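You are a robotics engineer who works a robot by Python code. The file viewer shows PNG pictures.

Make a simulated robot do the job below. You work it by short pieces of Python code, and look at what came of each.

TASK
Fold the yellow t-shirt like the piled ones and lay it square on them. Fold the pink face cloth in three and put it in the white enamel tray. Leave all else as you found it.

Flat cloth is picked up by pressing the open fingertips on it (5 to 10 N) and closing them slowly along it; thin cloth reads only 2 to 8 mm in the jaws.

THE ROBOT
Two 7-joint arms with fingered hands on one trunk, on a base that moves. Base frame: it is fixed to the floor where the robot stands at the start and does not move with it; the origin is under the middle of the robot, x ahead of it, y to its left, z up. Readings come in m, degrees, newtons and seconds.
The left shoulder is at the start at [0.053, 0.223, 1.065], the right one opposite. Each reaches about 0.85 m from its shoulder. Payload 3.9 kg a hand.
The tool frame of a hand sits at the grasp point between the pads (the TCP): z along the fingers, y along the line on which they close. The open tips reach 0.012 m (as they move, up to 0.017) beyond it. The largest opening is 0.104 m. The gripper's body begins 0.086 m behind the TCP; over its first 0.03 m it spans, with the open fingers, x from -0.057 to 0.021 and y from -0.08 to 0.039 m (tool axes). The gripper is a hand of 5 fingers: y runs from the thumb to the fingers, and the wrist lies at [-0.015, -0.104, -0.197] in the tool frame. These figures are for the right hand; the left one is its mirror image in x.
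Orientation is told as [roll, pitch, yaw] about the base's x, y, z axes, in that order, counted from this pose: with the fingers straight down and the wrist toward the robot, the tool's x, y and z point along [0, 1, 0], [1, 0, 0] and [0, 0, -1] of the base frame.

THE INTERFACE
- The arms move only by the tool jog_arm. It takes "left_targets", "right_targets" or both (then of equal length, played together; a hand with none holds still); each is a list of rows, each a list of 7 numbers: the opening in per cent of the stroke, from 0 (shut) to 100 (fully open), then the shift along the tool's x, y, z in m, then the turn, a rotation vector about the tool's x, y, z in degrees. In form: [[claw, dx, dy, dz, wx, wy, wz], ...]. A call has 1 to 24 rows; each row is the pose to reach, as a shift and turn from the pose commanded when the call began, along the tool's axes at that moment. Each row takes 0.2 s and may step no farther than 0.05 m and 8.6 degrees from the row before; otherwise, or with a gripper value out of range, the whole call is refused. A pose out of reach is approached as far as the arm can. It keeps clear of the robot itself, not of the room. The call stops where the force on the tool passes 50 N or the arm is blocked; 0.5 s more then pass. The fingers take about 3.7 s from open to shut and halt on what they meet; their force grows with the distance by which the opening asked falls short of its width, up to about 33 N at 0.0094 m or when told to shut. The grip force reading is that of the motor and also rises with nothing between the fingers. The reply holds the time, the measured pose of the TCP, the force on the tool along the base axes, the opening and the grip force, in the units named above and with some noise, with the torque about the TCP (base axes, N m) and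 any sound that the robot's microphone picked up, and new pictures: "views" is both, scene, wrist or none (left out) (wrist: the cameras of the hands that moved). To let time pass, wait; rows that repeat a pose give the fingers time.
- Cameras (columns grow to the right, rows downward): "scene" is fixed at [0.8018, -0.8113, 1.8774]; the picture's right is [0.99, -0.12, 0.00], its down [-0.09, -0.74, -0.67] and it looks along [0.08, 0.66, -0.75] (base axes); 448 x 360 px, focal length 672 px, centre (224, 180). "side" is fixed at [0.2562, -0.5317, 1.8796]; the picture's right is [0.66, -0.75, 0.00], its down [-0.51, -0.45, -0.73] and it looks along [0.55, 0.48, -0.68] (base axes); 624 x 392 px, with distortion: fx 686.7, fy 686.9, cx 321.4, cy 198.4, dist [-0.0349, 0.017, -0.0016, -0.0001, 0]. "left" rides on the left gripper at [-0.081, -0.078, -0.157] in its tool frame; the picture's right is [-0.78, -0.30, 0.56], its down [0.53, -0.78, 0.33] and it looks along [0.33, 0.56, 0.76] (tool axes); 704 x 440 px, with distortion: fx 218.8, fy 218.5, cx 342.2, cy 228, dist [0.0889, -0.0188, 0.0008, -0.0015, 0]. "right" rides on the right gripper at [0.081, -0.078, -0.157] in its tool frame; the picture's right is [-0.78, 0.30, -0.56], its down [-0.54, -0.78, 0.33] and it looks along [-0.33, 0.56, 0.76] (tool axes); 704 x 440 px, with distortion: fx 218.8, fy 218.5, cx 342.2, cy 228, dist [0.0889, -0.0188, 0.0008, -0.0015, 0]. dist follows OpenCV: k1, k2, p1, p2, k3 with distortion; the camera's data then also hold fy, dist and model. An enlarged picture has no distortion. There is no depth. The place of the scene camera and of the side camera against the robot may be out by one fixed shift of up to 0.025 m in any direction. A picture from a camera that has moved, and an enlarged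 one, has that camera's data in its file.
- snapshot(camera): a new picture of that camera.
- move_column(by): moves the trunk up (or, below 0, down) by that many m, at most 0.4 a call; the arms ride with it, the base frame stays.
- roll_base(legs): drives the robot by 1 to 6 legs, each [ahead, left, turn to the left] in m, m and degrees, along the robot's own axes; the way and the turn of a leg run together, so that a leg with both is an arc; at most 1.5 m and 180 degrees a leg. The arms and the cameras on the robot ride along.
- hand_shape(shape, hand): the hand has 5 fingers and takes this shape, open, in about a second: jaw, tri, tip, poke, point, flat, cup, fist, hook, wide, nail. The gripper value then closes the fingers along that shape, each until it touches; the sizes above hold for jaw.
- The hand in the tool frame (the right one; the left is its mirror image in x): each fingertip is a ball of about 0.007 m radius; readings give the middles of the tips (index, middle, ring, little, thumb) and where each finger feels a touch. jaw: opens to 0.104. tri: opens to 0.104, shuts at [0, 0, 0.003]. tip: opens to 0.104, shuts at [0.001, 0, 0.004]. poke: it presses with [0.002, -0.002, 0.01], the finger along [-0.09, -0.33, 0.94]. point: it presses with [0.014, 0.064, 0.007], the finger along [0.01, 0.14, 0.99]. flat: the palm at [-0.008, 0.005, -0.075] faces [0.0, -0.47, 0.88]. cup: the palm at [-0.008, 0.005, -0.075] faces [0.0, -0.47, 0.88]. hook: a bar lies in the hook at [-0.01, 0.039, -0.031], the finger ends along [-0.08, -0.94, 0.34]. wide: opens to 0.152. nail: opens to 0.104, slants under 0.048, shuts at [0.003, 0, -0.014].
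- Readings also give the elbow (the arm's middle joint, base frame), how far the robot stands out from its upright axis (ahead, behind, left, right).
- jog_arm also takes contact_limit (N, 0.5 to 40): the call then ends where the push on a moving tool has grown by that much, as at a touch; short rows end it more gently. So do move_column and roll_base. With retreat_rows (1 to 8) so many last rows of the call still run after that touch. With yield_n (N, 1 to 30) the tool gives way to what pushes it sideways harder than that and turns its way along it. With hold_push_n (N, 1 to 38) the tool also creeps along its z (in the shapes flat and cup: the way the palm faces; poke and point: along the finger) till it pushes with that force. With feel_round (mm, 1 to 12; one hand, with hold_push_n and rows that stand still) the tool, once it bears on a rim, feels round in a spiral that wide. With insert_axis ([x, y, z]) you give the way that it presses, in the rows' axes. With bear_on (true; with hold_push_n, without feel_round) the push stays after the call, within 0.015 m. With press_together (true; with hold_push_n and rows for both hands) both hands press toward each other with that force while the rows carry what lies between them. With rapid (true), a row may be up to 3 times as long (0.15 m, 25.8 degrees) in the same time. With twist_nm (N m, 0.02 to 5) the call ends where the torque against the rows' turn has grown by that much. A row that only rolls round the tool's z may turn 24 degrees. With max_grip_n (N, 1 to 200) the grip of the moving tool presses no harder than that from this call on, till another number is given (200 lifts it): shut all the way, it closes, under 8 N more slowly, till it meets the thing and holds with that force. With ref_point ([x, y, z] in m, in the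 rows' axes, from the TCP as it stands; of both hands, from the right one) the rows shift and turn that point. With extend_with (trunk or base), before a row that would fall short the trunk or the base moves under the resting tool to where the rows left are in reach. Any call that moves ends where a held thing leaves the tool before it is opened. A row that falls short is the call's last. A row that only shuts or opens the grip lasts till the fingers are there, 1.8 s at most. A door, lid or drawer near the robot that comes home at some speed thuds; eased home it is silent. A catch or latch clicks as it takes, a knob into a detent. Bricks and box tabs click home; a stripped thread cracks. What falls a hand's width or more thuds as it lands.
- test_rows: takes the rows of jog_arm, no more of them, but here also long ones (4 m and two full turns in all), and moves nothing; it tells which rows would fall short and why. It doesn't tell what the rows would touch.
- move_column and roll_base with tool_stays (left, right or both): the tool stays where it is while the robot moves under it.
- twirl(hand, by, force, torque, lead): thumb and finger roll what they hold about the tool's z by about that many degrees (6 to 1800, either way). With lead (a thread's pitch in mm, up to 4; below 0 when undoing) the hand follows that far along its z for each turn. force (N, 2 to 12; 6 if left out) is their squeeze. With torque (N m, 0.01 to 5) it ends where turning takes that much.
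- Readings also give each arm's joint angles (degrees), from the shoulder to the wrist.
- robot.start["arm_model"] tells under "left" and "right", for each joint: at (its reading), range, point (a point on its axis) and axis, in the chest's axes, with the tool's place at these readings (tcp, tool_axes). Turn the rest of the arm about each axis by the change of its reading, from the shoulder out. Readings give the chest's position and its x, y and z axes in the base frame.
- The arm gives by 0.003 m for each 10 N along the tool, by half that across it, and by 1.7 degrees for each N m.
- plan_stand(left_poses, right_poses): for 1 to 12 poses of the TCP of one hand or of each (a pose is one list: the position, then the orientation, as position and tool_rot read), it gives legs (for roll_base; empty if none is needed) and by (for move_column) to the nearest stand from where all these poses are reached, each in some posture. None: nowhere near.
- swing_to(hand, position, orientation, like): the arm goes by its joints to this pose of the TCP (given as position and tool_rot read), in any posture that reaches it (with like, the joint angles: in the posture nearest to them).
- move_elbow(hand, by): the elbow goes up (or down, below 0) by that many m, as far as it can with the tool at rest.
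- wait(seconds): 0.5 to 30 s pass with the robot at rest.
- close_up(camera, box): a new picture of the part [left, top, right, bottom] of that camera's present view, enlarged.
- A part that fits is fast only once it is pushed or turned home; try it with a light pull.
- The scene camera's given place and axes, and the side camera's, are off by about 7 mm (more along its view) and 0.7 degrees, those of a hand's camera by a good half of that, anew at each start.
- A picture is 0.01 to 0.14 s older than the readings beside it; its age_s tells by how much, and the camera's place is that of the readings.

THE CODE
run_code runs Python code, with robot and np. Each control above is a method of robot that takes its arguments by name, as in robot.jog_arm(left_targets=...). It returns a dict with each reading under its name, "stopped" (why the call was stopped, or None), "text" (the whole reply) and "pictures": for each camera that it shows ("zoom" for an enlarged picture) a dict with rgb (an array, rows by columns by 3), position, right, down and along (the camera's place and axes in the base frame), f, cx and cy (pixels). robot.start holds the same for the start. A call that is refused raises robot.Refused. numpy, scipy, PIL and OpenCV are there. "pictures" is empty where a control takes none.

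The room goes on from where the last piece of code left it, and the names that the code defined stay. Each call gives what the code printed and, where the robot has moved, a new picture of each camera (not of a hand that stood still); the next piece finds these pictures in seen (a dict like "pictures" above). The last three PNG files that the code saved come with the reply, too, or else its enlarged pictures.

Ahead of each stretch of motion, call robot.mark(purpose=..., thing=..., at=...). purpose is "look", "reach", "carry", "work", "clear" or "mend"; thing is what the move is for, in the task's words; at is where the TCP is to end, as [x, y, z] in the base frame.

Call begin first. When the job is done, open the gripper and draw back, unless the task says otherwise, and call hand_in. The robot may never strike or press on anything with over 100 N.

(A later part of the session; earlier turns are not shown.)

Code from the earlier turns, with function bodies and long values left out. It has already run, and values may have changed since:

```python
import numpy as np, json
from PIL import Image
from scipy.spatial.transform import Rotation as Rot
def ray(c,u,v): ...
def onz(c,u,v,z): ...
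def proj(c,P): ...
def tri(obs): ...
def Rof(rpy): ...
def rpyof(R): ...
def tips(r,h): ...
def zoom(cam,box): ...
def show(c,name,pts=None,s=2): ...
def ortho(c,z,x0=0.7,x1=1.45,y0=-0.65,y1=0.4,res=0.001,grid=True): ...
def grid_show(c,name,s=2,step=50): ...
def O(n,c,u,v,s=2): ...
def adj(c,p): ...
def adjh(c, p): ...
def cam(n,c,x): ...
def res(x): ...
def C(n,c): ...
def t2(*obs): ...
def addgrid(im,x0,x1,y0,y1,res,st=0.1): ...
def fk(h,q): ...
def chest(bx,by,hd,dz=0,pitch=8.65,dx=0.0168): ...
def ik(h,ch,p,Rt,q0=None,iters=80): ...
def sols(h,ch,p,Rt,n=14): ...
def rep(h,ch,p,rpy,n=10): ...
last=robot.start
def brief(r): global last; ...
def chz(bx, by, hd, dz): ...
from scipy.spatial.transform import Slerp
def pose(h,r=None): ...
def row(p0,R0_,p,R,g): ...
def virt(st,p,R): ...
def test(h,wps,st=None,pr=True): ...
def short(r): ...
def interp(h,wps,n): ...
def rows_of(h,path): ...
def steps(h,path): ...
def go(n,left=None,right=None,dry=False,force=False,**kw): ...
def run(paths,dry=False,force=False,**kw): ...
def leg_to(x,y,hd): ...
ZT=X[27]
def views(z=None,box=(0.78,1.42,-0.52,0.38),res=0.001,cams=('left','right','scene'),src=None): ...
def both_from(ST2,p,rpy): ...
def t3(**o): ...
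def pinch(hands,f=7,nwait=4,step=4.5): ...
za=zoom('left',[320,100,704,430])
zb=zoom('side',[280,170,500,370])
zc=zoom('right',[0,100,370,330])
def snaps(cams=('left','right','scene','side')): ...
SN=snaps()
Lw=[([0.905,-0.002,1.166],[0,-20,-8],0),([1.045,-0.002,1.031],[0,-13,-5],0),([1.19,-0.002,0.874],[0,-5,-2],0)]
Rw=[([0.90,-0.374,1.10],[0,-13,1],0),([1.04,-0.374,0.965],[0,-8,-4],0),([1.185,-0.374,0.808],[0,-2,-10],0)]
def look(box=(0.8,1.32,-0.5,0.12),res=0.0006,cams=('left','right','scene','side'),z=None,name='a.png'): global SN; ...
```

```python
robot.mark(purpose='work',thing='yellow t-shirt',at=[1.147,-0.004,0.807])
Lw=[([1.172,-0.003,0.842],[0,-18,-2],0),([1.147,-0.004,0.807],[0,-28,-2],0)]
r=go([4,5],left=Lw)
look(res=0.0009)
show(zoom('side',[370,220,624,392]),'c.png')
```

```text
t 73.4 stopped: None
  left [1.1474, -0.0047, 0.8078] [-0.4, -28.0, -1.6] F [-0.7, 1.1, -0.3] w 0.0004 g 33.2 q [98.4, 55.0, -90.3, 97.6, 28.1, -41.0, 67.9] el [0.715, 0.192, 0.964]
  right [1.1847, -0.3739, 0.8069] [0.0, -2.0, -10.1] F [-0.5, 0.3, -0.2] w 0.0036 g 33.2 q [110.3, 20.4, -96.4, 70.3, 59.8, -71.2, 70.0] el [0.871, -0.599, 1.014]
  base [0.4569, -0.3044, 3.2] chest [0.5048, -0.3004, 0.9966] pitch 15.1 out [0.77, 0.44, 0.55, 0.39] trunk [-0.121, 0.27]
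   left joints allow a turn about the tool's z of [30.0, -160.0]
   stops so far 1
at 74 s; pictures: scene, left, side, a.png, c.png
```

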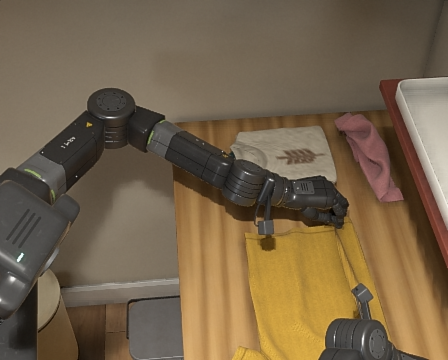

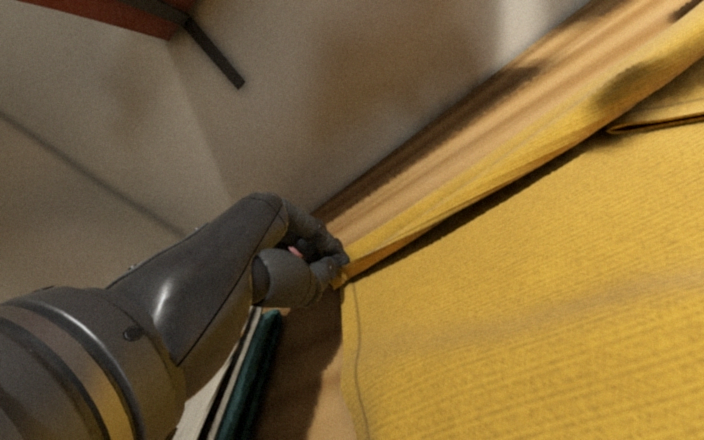

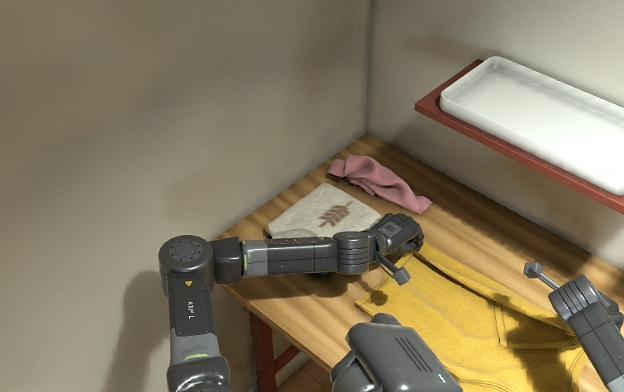

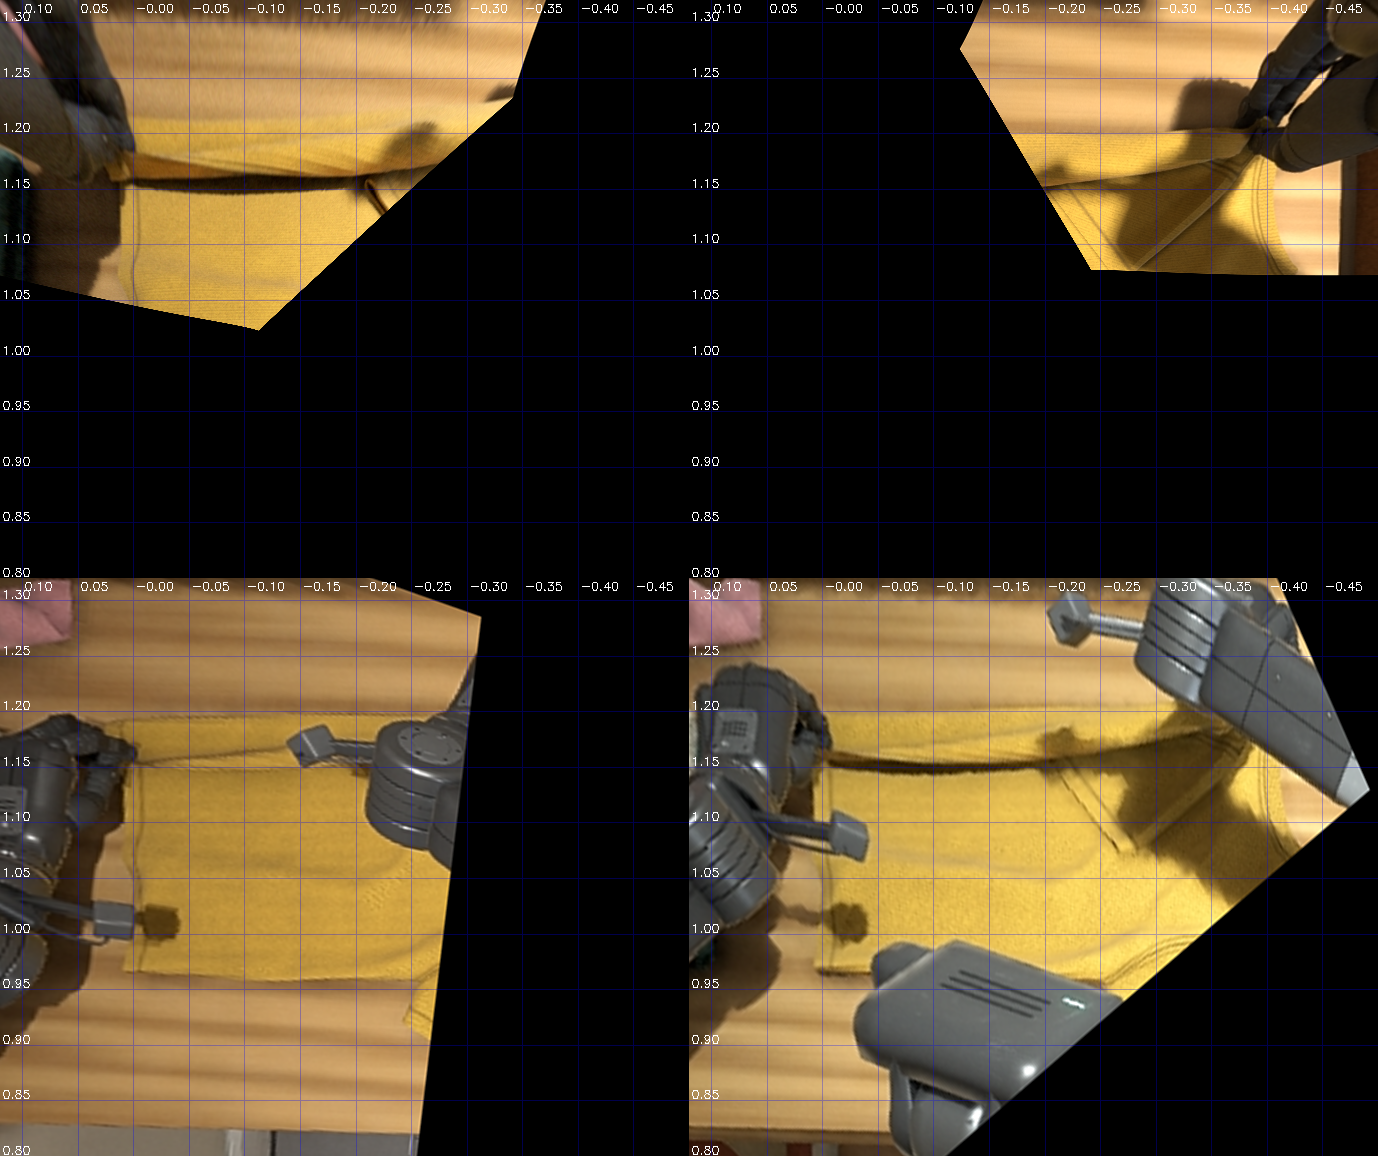

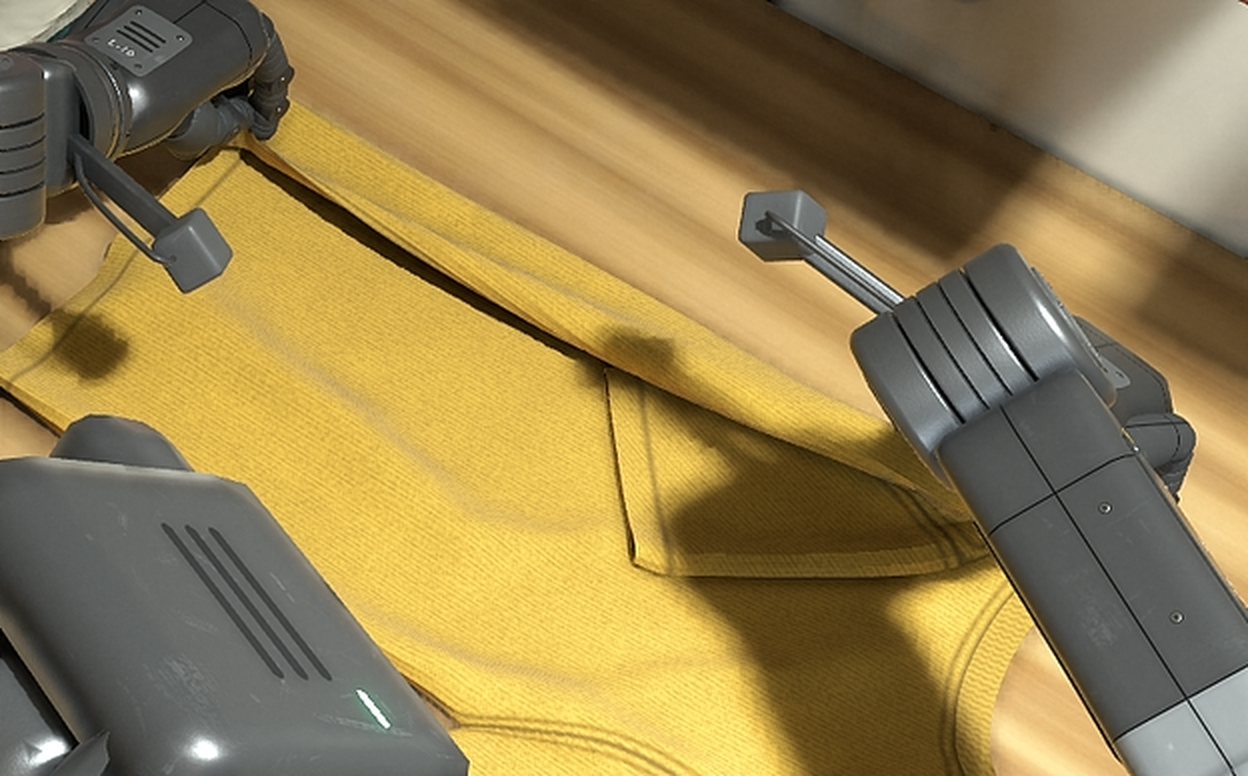

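```python
show(zoom('scene',[290,195,400,290]),'a.png')
show(zoom('left',[300,200,480,320]),'b.png')
print(last['left_fingertips'])
```

```text
[[-0.0066, 0.0091, 0.0045], [0.0129, 0.0096, 0.0055], [0.0266, 0.0035, 0.0017], [0.0434, 0.005, -0.0123], [0.0023, 0.007, -0.0031]]
at 74 s; pictures: a.png, b.png
```

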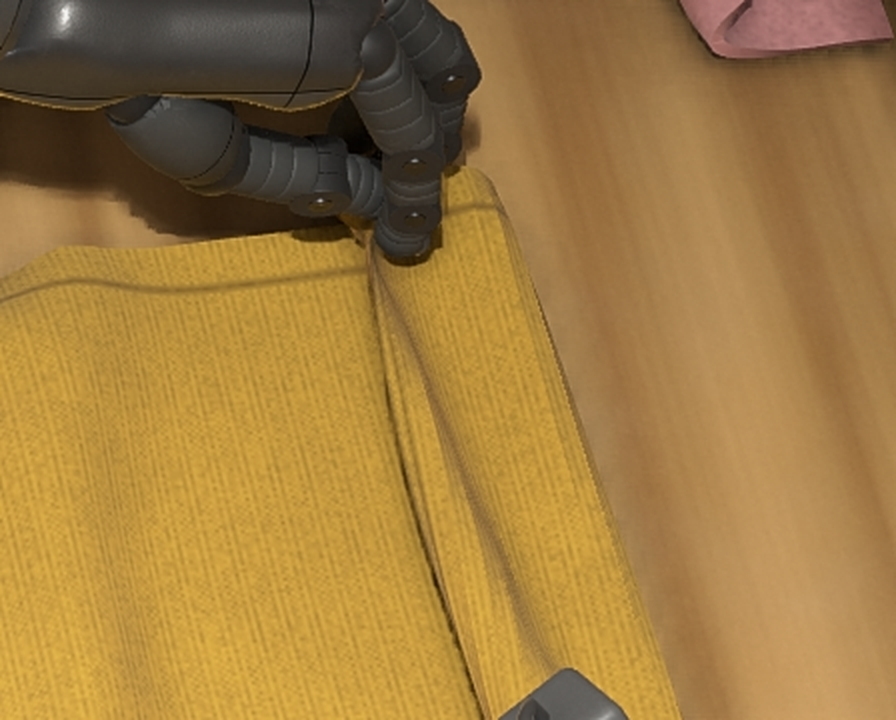

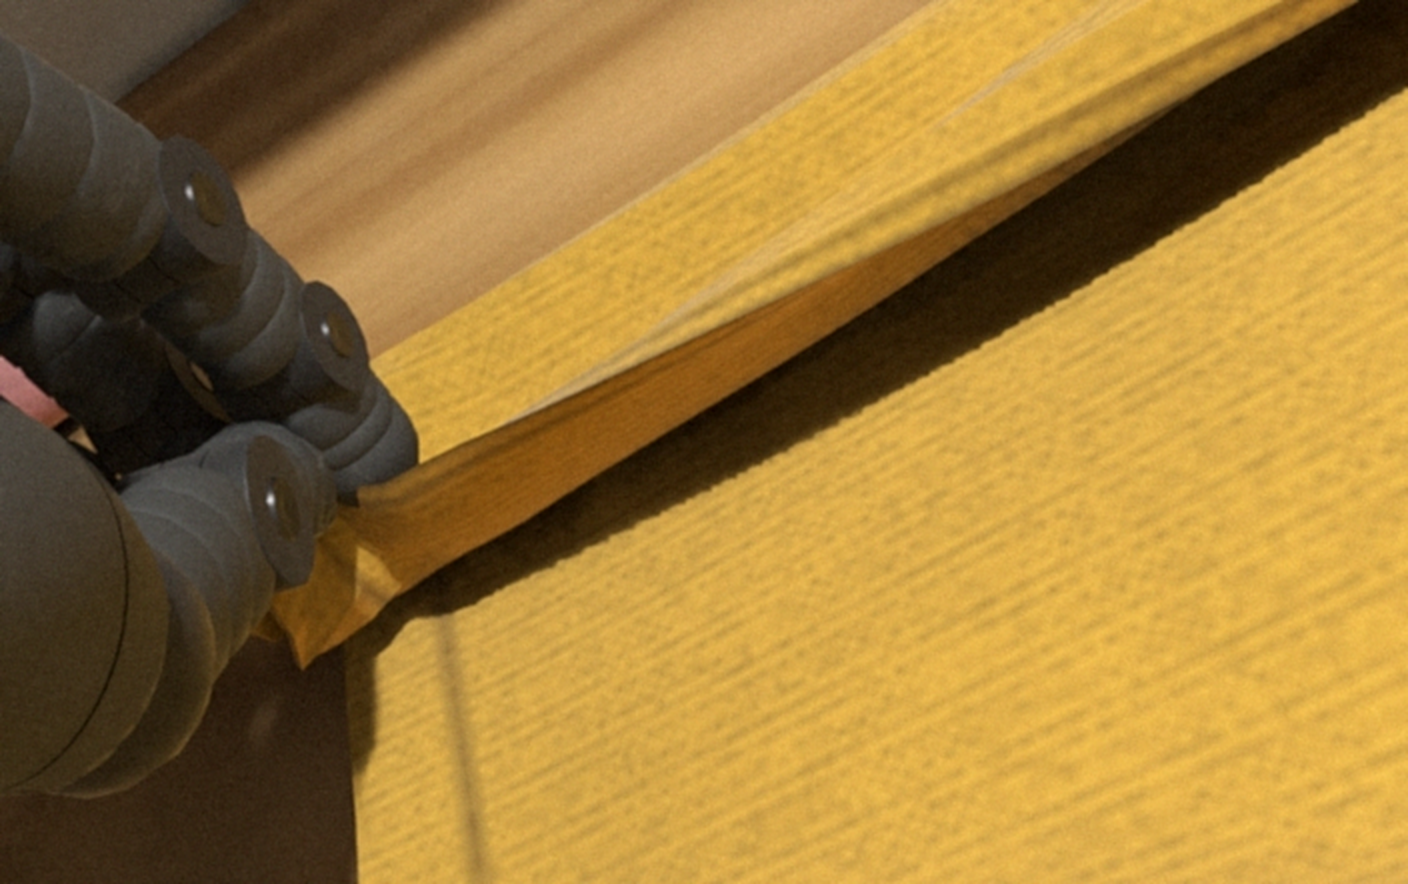

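```python
robot.mark(purpose='clear',thing='yellow t-shirt',at=[1.135,-0.005,0.85])
pl,Rl=pose('left');pr,Rr_=pose('right')
r=go([4,3],left=[(pl+[0,0,0.003],Rl,22),([1.135,-0.005,0.85],[0,-22,-2],26)],right=[(pr+[0,0,0.002],Rr_,24),([1.18,-0.374,0.845],[0,-2,-8],28)])
robot.mark(purpose='reach',thing='yellow t-shirt',at=[0.91,-0.35,0.88])
r=go([10],left=[([0.975,-0.005,0.87],[0,0,-5],38)],right=[([0.91,-0.35,0.88],[0,0,15],38)])
look(res=0.0009)
```

```text
t 76.5 stopped: None
  left [1.135, -0.0052, 0.8499] [0.5, -22.0, -2.1] F [-0.5, 1.6, -0.1] w 0.025 g 0.0 q [107.9, 54.8, -92.8, 97.9, 45.5, -47.1, 56.7] el [0.716, 0.191, 0.999]
  right [1.1802, -0.3737, 0.8442] [0.3, -1.9, -8.2] F [-0.3, 0.1, 0.0] w 0.0267 g 0.1 q [112.8, 21.3, -94.0, 71.3, 62.3, -73.2, 66.3] el [0.867, -0.605, 1.031]
  base [0.4569, -0.3044, 3.2] chest [0.5041, -0.3006, 0.9979] pitch 15.0 out [0.78, 0.44, 0.55, 0.39] trunk [-0.121, 0.27]
   left joints allow a turn about the tool's z of [20.0, -170.0]
   right joints allow a turn about the tool's z of [60.0, -90.0]
   stops so far 1
t 79.0 stopped: None
  left [0.9747, -0.0042, 0.8705] [0.0, 0.0, -5.3] F [0.0, 0.8, 0.2] w 0.0374 g 0.1 q [118.8, 66.9, -91.4, 116.6, 74.9, -70.4, 44.4] el [0.651, 0.224, 1.024]
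  right [0.9097, -0.3514, 0.8811] [-0.1, 0.1, 15.1] F [-0.2, -0.2, 0.1] w 0.0374 g 0.1 q [121.4, 38.7, -87.7, 130.1, 71.6, -85.2, 81.2] el [0.819, -0.696, 1.067]
  base [0.4569, -0.3044, 3.2] chest [0.5025, -0.3007, 0.9985] pitch 14.8 out [0.6, 0.44, 0.58, 0.48] trunk [-0.121, 0.27]
   left joints allow a turn about the tool's z of [190.0, -150.0]
   right joints allow a turn about the tool's z of [140.0, -230.0]
   stops so far 1
at 79 s; pictures: scene, right, left, side, a.png
```

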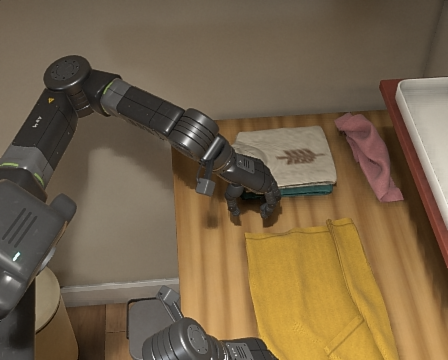

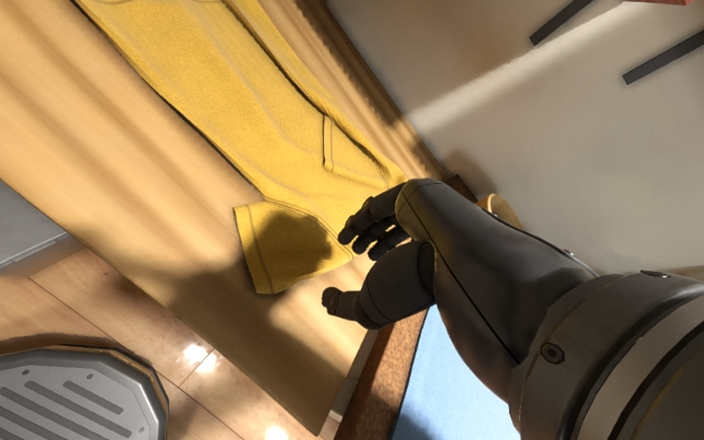

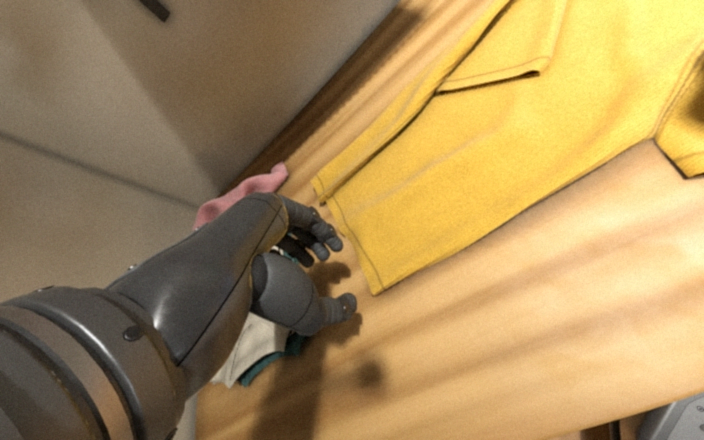

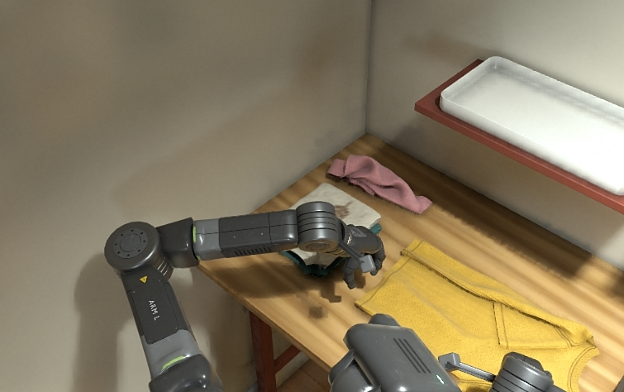

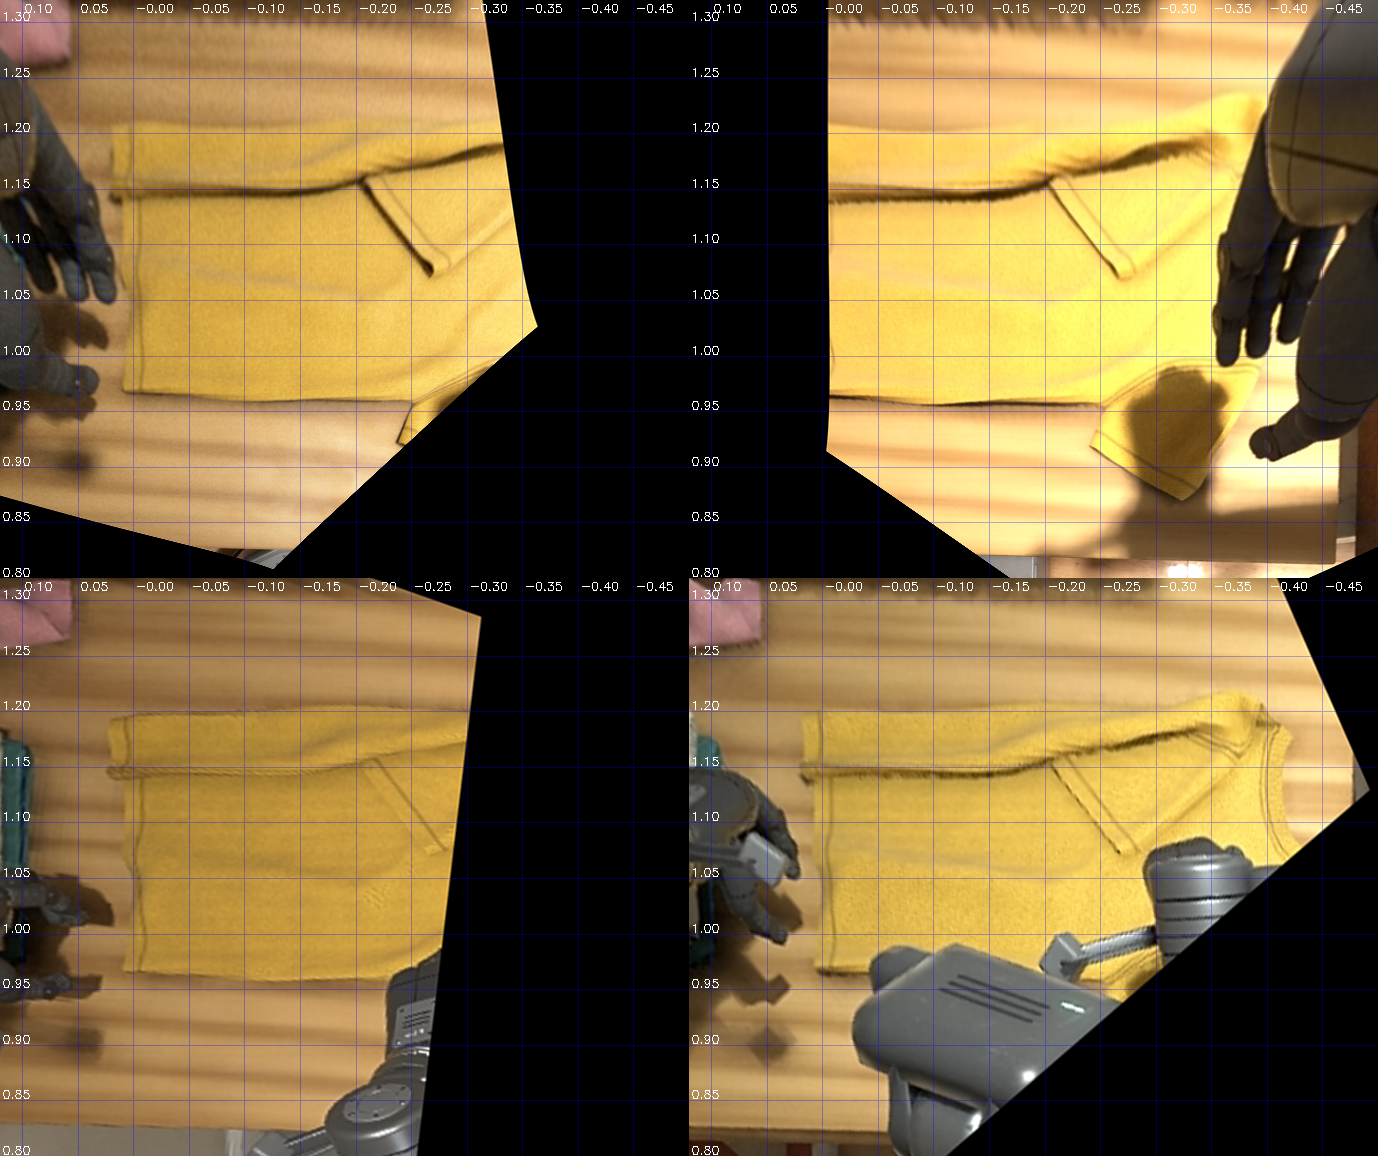

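```python
def zortho(n,box,res=0.0003,z=None,margin=6):
    """enlarge the part of camera n that shows the box and rectify it"""
    z=ZT+0.005 if z is None else z
    c=C(n,robot.snapshot(camera=n)['pictures'][n]);H,W=c['rgb'].shape[:2]
    g=np.array([[x,y,z] for x in np.linspace(box[0],box[1],5) for y in np.linspace(box[2],box[3],5)])
    uv=proj(c,g);l,t=np.maximum(uv.min(0)-margin,0);r_,b=np.minimum(uv.max(0)+margin,[W,H])
    zc=C(n,zoom(n,[int(l),int(t),int(r_),int(b)]))
    return ortho(zc,z,*box,res)
Image.fromarray(zortho('left',(0.92,1.10,-0.12,0.06))).save('a.png')
Image.fromarray(zortho('right',(0.84,1.04,-0.42,-0.20))).save('b.png')
Image.fromarray(zortho('side',(1.02,1.26,-0.45,-0.15),res=0.0004)).save('c.png')
```

```text
at 79 s; pictures: a.png, b.png, c.png
```

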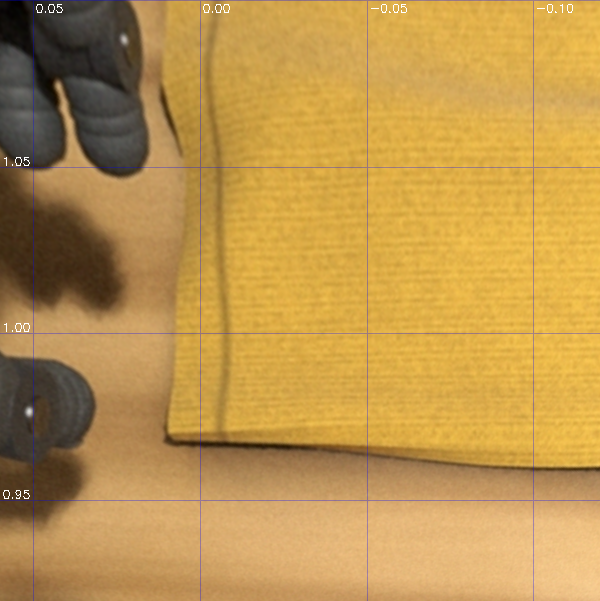

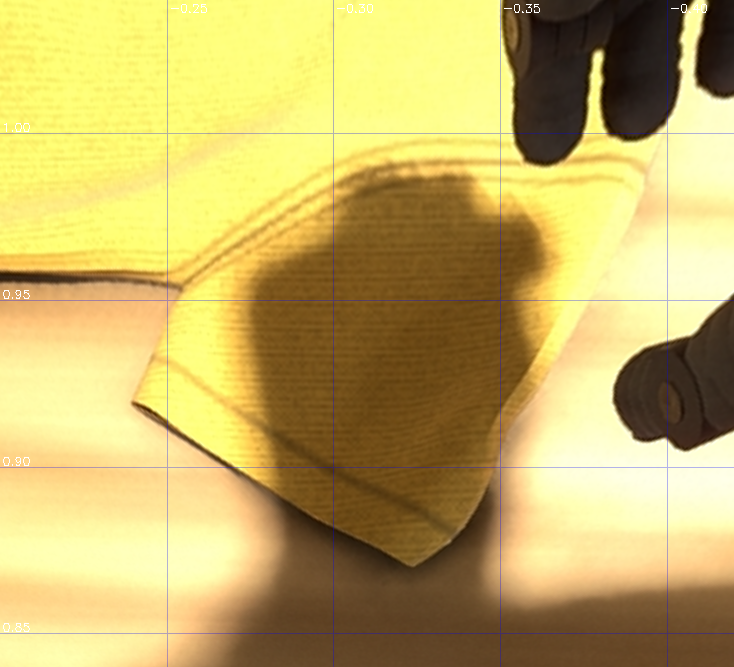

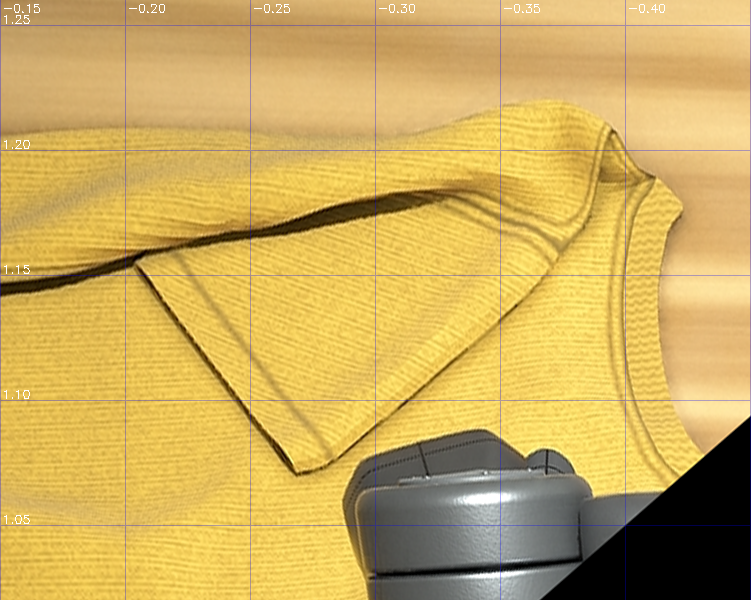

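```python
robot.mark(purpose='reach',thing='yellow t-shirt',at=[0.905,-0.323,0.793])
r=go([4,3],left=[([0.989,-0.013,0.822],[0,0,-14],39),([0.991,-0.014,0.797],[0,0,-15],39)],right=[([0.905,-0.326,0.824],[0,0,7],41),([0.905,-0.323,0.797],[0,0,6],41)])
if r:
    robot.mark(purpose='work',thing='yellow t-shirt',at=[0.905,-0.323,0.791])
    r=pinch(['left','right'],f=7)
    show(zoom('left',[260,190,460,350]),'a.png',s=1.5);show(zoom('right',[240,190,440,350]),'b.png',s=1.5)
```

```text
t 80.9 stopped: None
  left [0.991, -0.0145, 0.7971] [-0.2, 0.1, -14.9] F [-0.1, 0.0, 0.7] w 0.0389 g 0.0 q [111.6, 65.8, -96.6, 113.4, 72.0, -56.9, 35.5] el [0.6609, 0.222, 1.003]
  right [0.9048, -0.3228, 0.797] [-0.2, 0.2, 6.2] F [-0.3, 0.3, 0.1] w 0.0405 g 0.0 q [113.2, 28.9, -96.4, 130.2, 57.6, -89.6, 100.0] el [0.854, -0.646, 1.029]
  base [0.4569, -0.3044, 3.2] chest [0.5033, -0.3005, 0.9973] pitch 15.0 out [0.62, 0.44, 0.58, 0.43] trunk [-0.121, 0.27]
   left joints allow a turn about the tool's z of [190.0, -150.0]
   right joints allow a turn about the tool's z of [80.0, -250.0]
   stops so far 1
t 85.5 stopped: None
  left [0.9912, -0.0166, 0.7927] [-0.3, -0.4, -15.0] F [-1.5, -1.8, 8.8] w 0.0069 g 32.6 q [110.5, 65.8, -96.5, 113.3, 71.0, -55.8, 35.9] el [0.662, 0.222, 1.001]
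  right [0.9059, -0.3237, 0.7919] [0.1, -0.6, 6.1] F [0.1, -1.4, 8.8] w 0.005 g 33.2 q [112.1, 29.0, -96.9, 130.2, 55.5, -89.4, 100.3] el [0.854, -0.647, 1.023]
  base [0.4569, -0.3045, 3.2] chest [0.5016, -0.3015, 0.9974] pitch 14.8 out [0.6, 0.44, 0.58, 0.43] trunk [-0.121, 0.27]
   left_mean force [0.26, 0.16, 6.11]
   right_mean force [0.09, -0.06, 6.29]
   left joints allow a turn about the tool's z of [190.0, -160.0]
   right joints allow a turn about the tool's z of [80.0, -250.0]
   stops so far 1
left [[-0.0032, 0.0131, 0.0036], [0.0116, 0.0114, 0.0019], [0.0279, 0.0074, 0.0009], [0.043, 0.0091, -0.0126], [0.0003, -0.0021, 0.0002]]
right [[0.0076, 0.0107, 0.0044], [-0.0114, 0.0079, 0.0023], [-0.0283, 0.0061, 0.0003], [-0.0431, 0.0087, -0.0119], [0.0023, -0.0023, 0.0]]
at 87 s; pictures: scene, right, left, side, a.png, b.png
```

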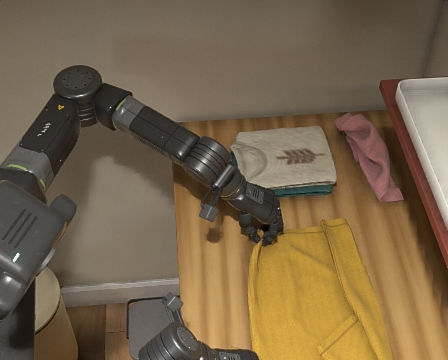

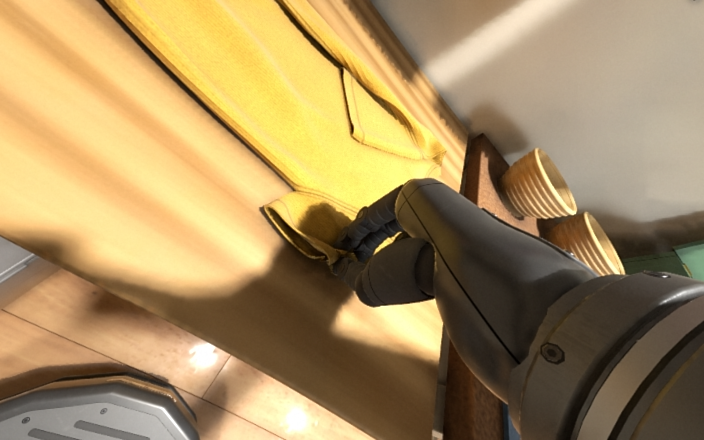

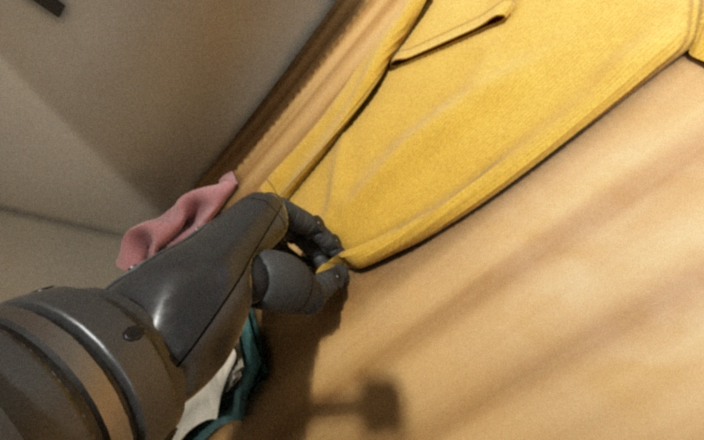

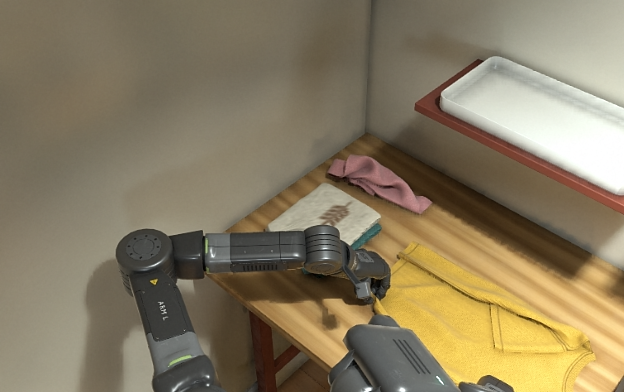

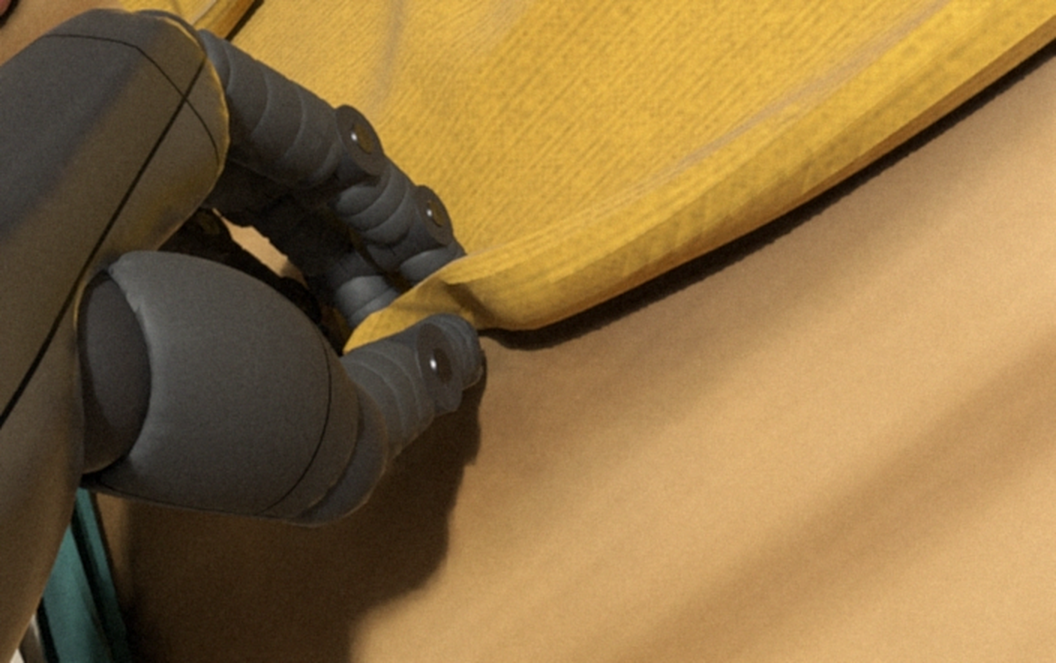

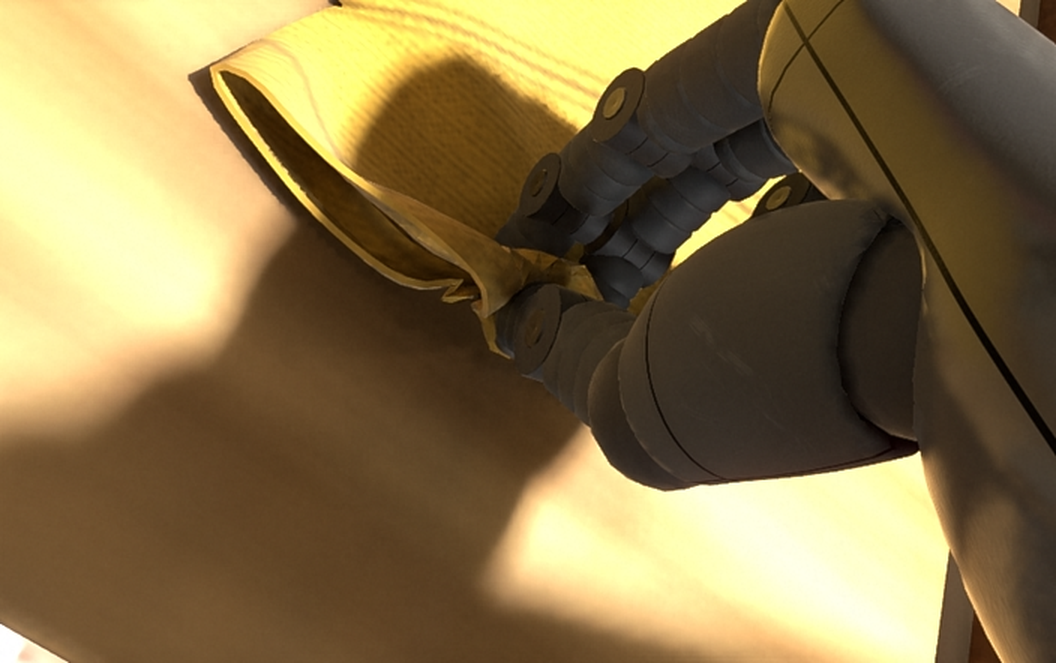

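```python
look(res=0.0009)
```

```text
at 89 s; pictures: a.png
```

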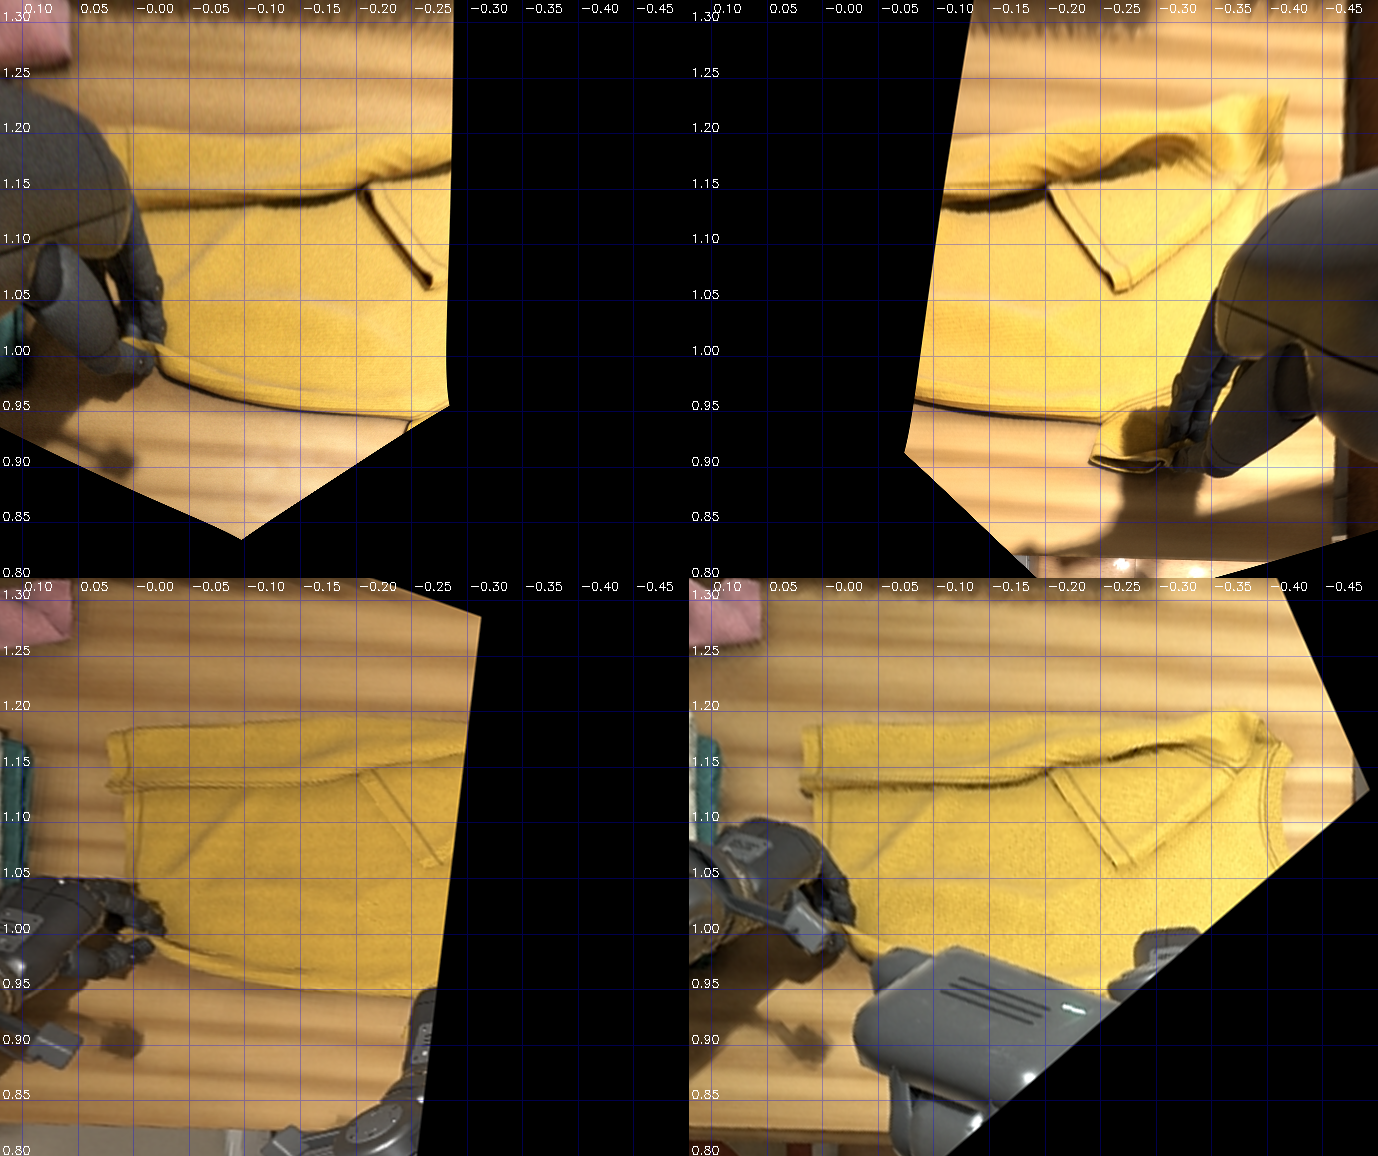

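```python
robot.mark(purpose='work',thing='yellow t-shirt',at=[1.122,-0.324,0.813])
def arc(p0,p1,hgt,n,R0_,R1_,g=0):
    out=[];sl=Slerp([0,1],Rot.from_matrix([R0_,R1_]))
    for k in range(1,n+1):
        s=k/n;th=np.pi*s;w=(1-np.cos(th))/2
        p=np.array(p0)*(1-w)+np.array(p1)*w;p[2]+=hgt*np.sin(th)
        out.append((p,sl(s).as_matrix(),g))
    return out
pl,Rl=pose('left');pr,Rr_=pose('right')
a=arc(pl,[1.05,-0.016,0.806],0.028,16,Rl,Rof([0,20,-8]))
b=arc(pr,[1.122,-0.324,0.815],0.085,16,Rr_,Rof([0,18,2]))
r=run({'left':a,'right':b})
if r:
    look(res=0.0009)
    show(zoom('side',[370,220,624,392]),'c.png')
```

```text
t 93.1 stopped: None
  left [1.0499, -0.0142, 0.8014] [0.0, 20.2, -8.0] F [0.2, -1.1, 1.4] w 0.0048 g 32.9 q [113.5, 45.1, -96.9, 82.5, 88.5, -74.9, 26.8] el [0.756, 0.155, 1.023]
  right [1.1211, -0.323, 0.8091] [-0.4, 18.3, 2.1] F [-0.1, 0.6, 0.1] w 0.0029 g 32.8 q [109.3, 13.9, -89.7, 62.0, 78.6, -81.2, 49.9] el [0.877, -0.563, 1.014]
  base [0.4569, -0.3044, 3.2] chest [0.5043, -0.3004, 0.9976] pitch 15.0 out [0.73, 0.44, 0.51, 0.35] trunk [-0.121, 0.27]
   left joints allow a turn about the tool's z of [80.0, -120.0]
   right joints allow a turn about the tool's z of [50.0, -70.0]
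   stops so far 1
at 94 s; pictures: scene, right, left, side, a.png, c.png
```

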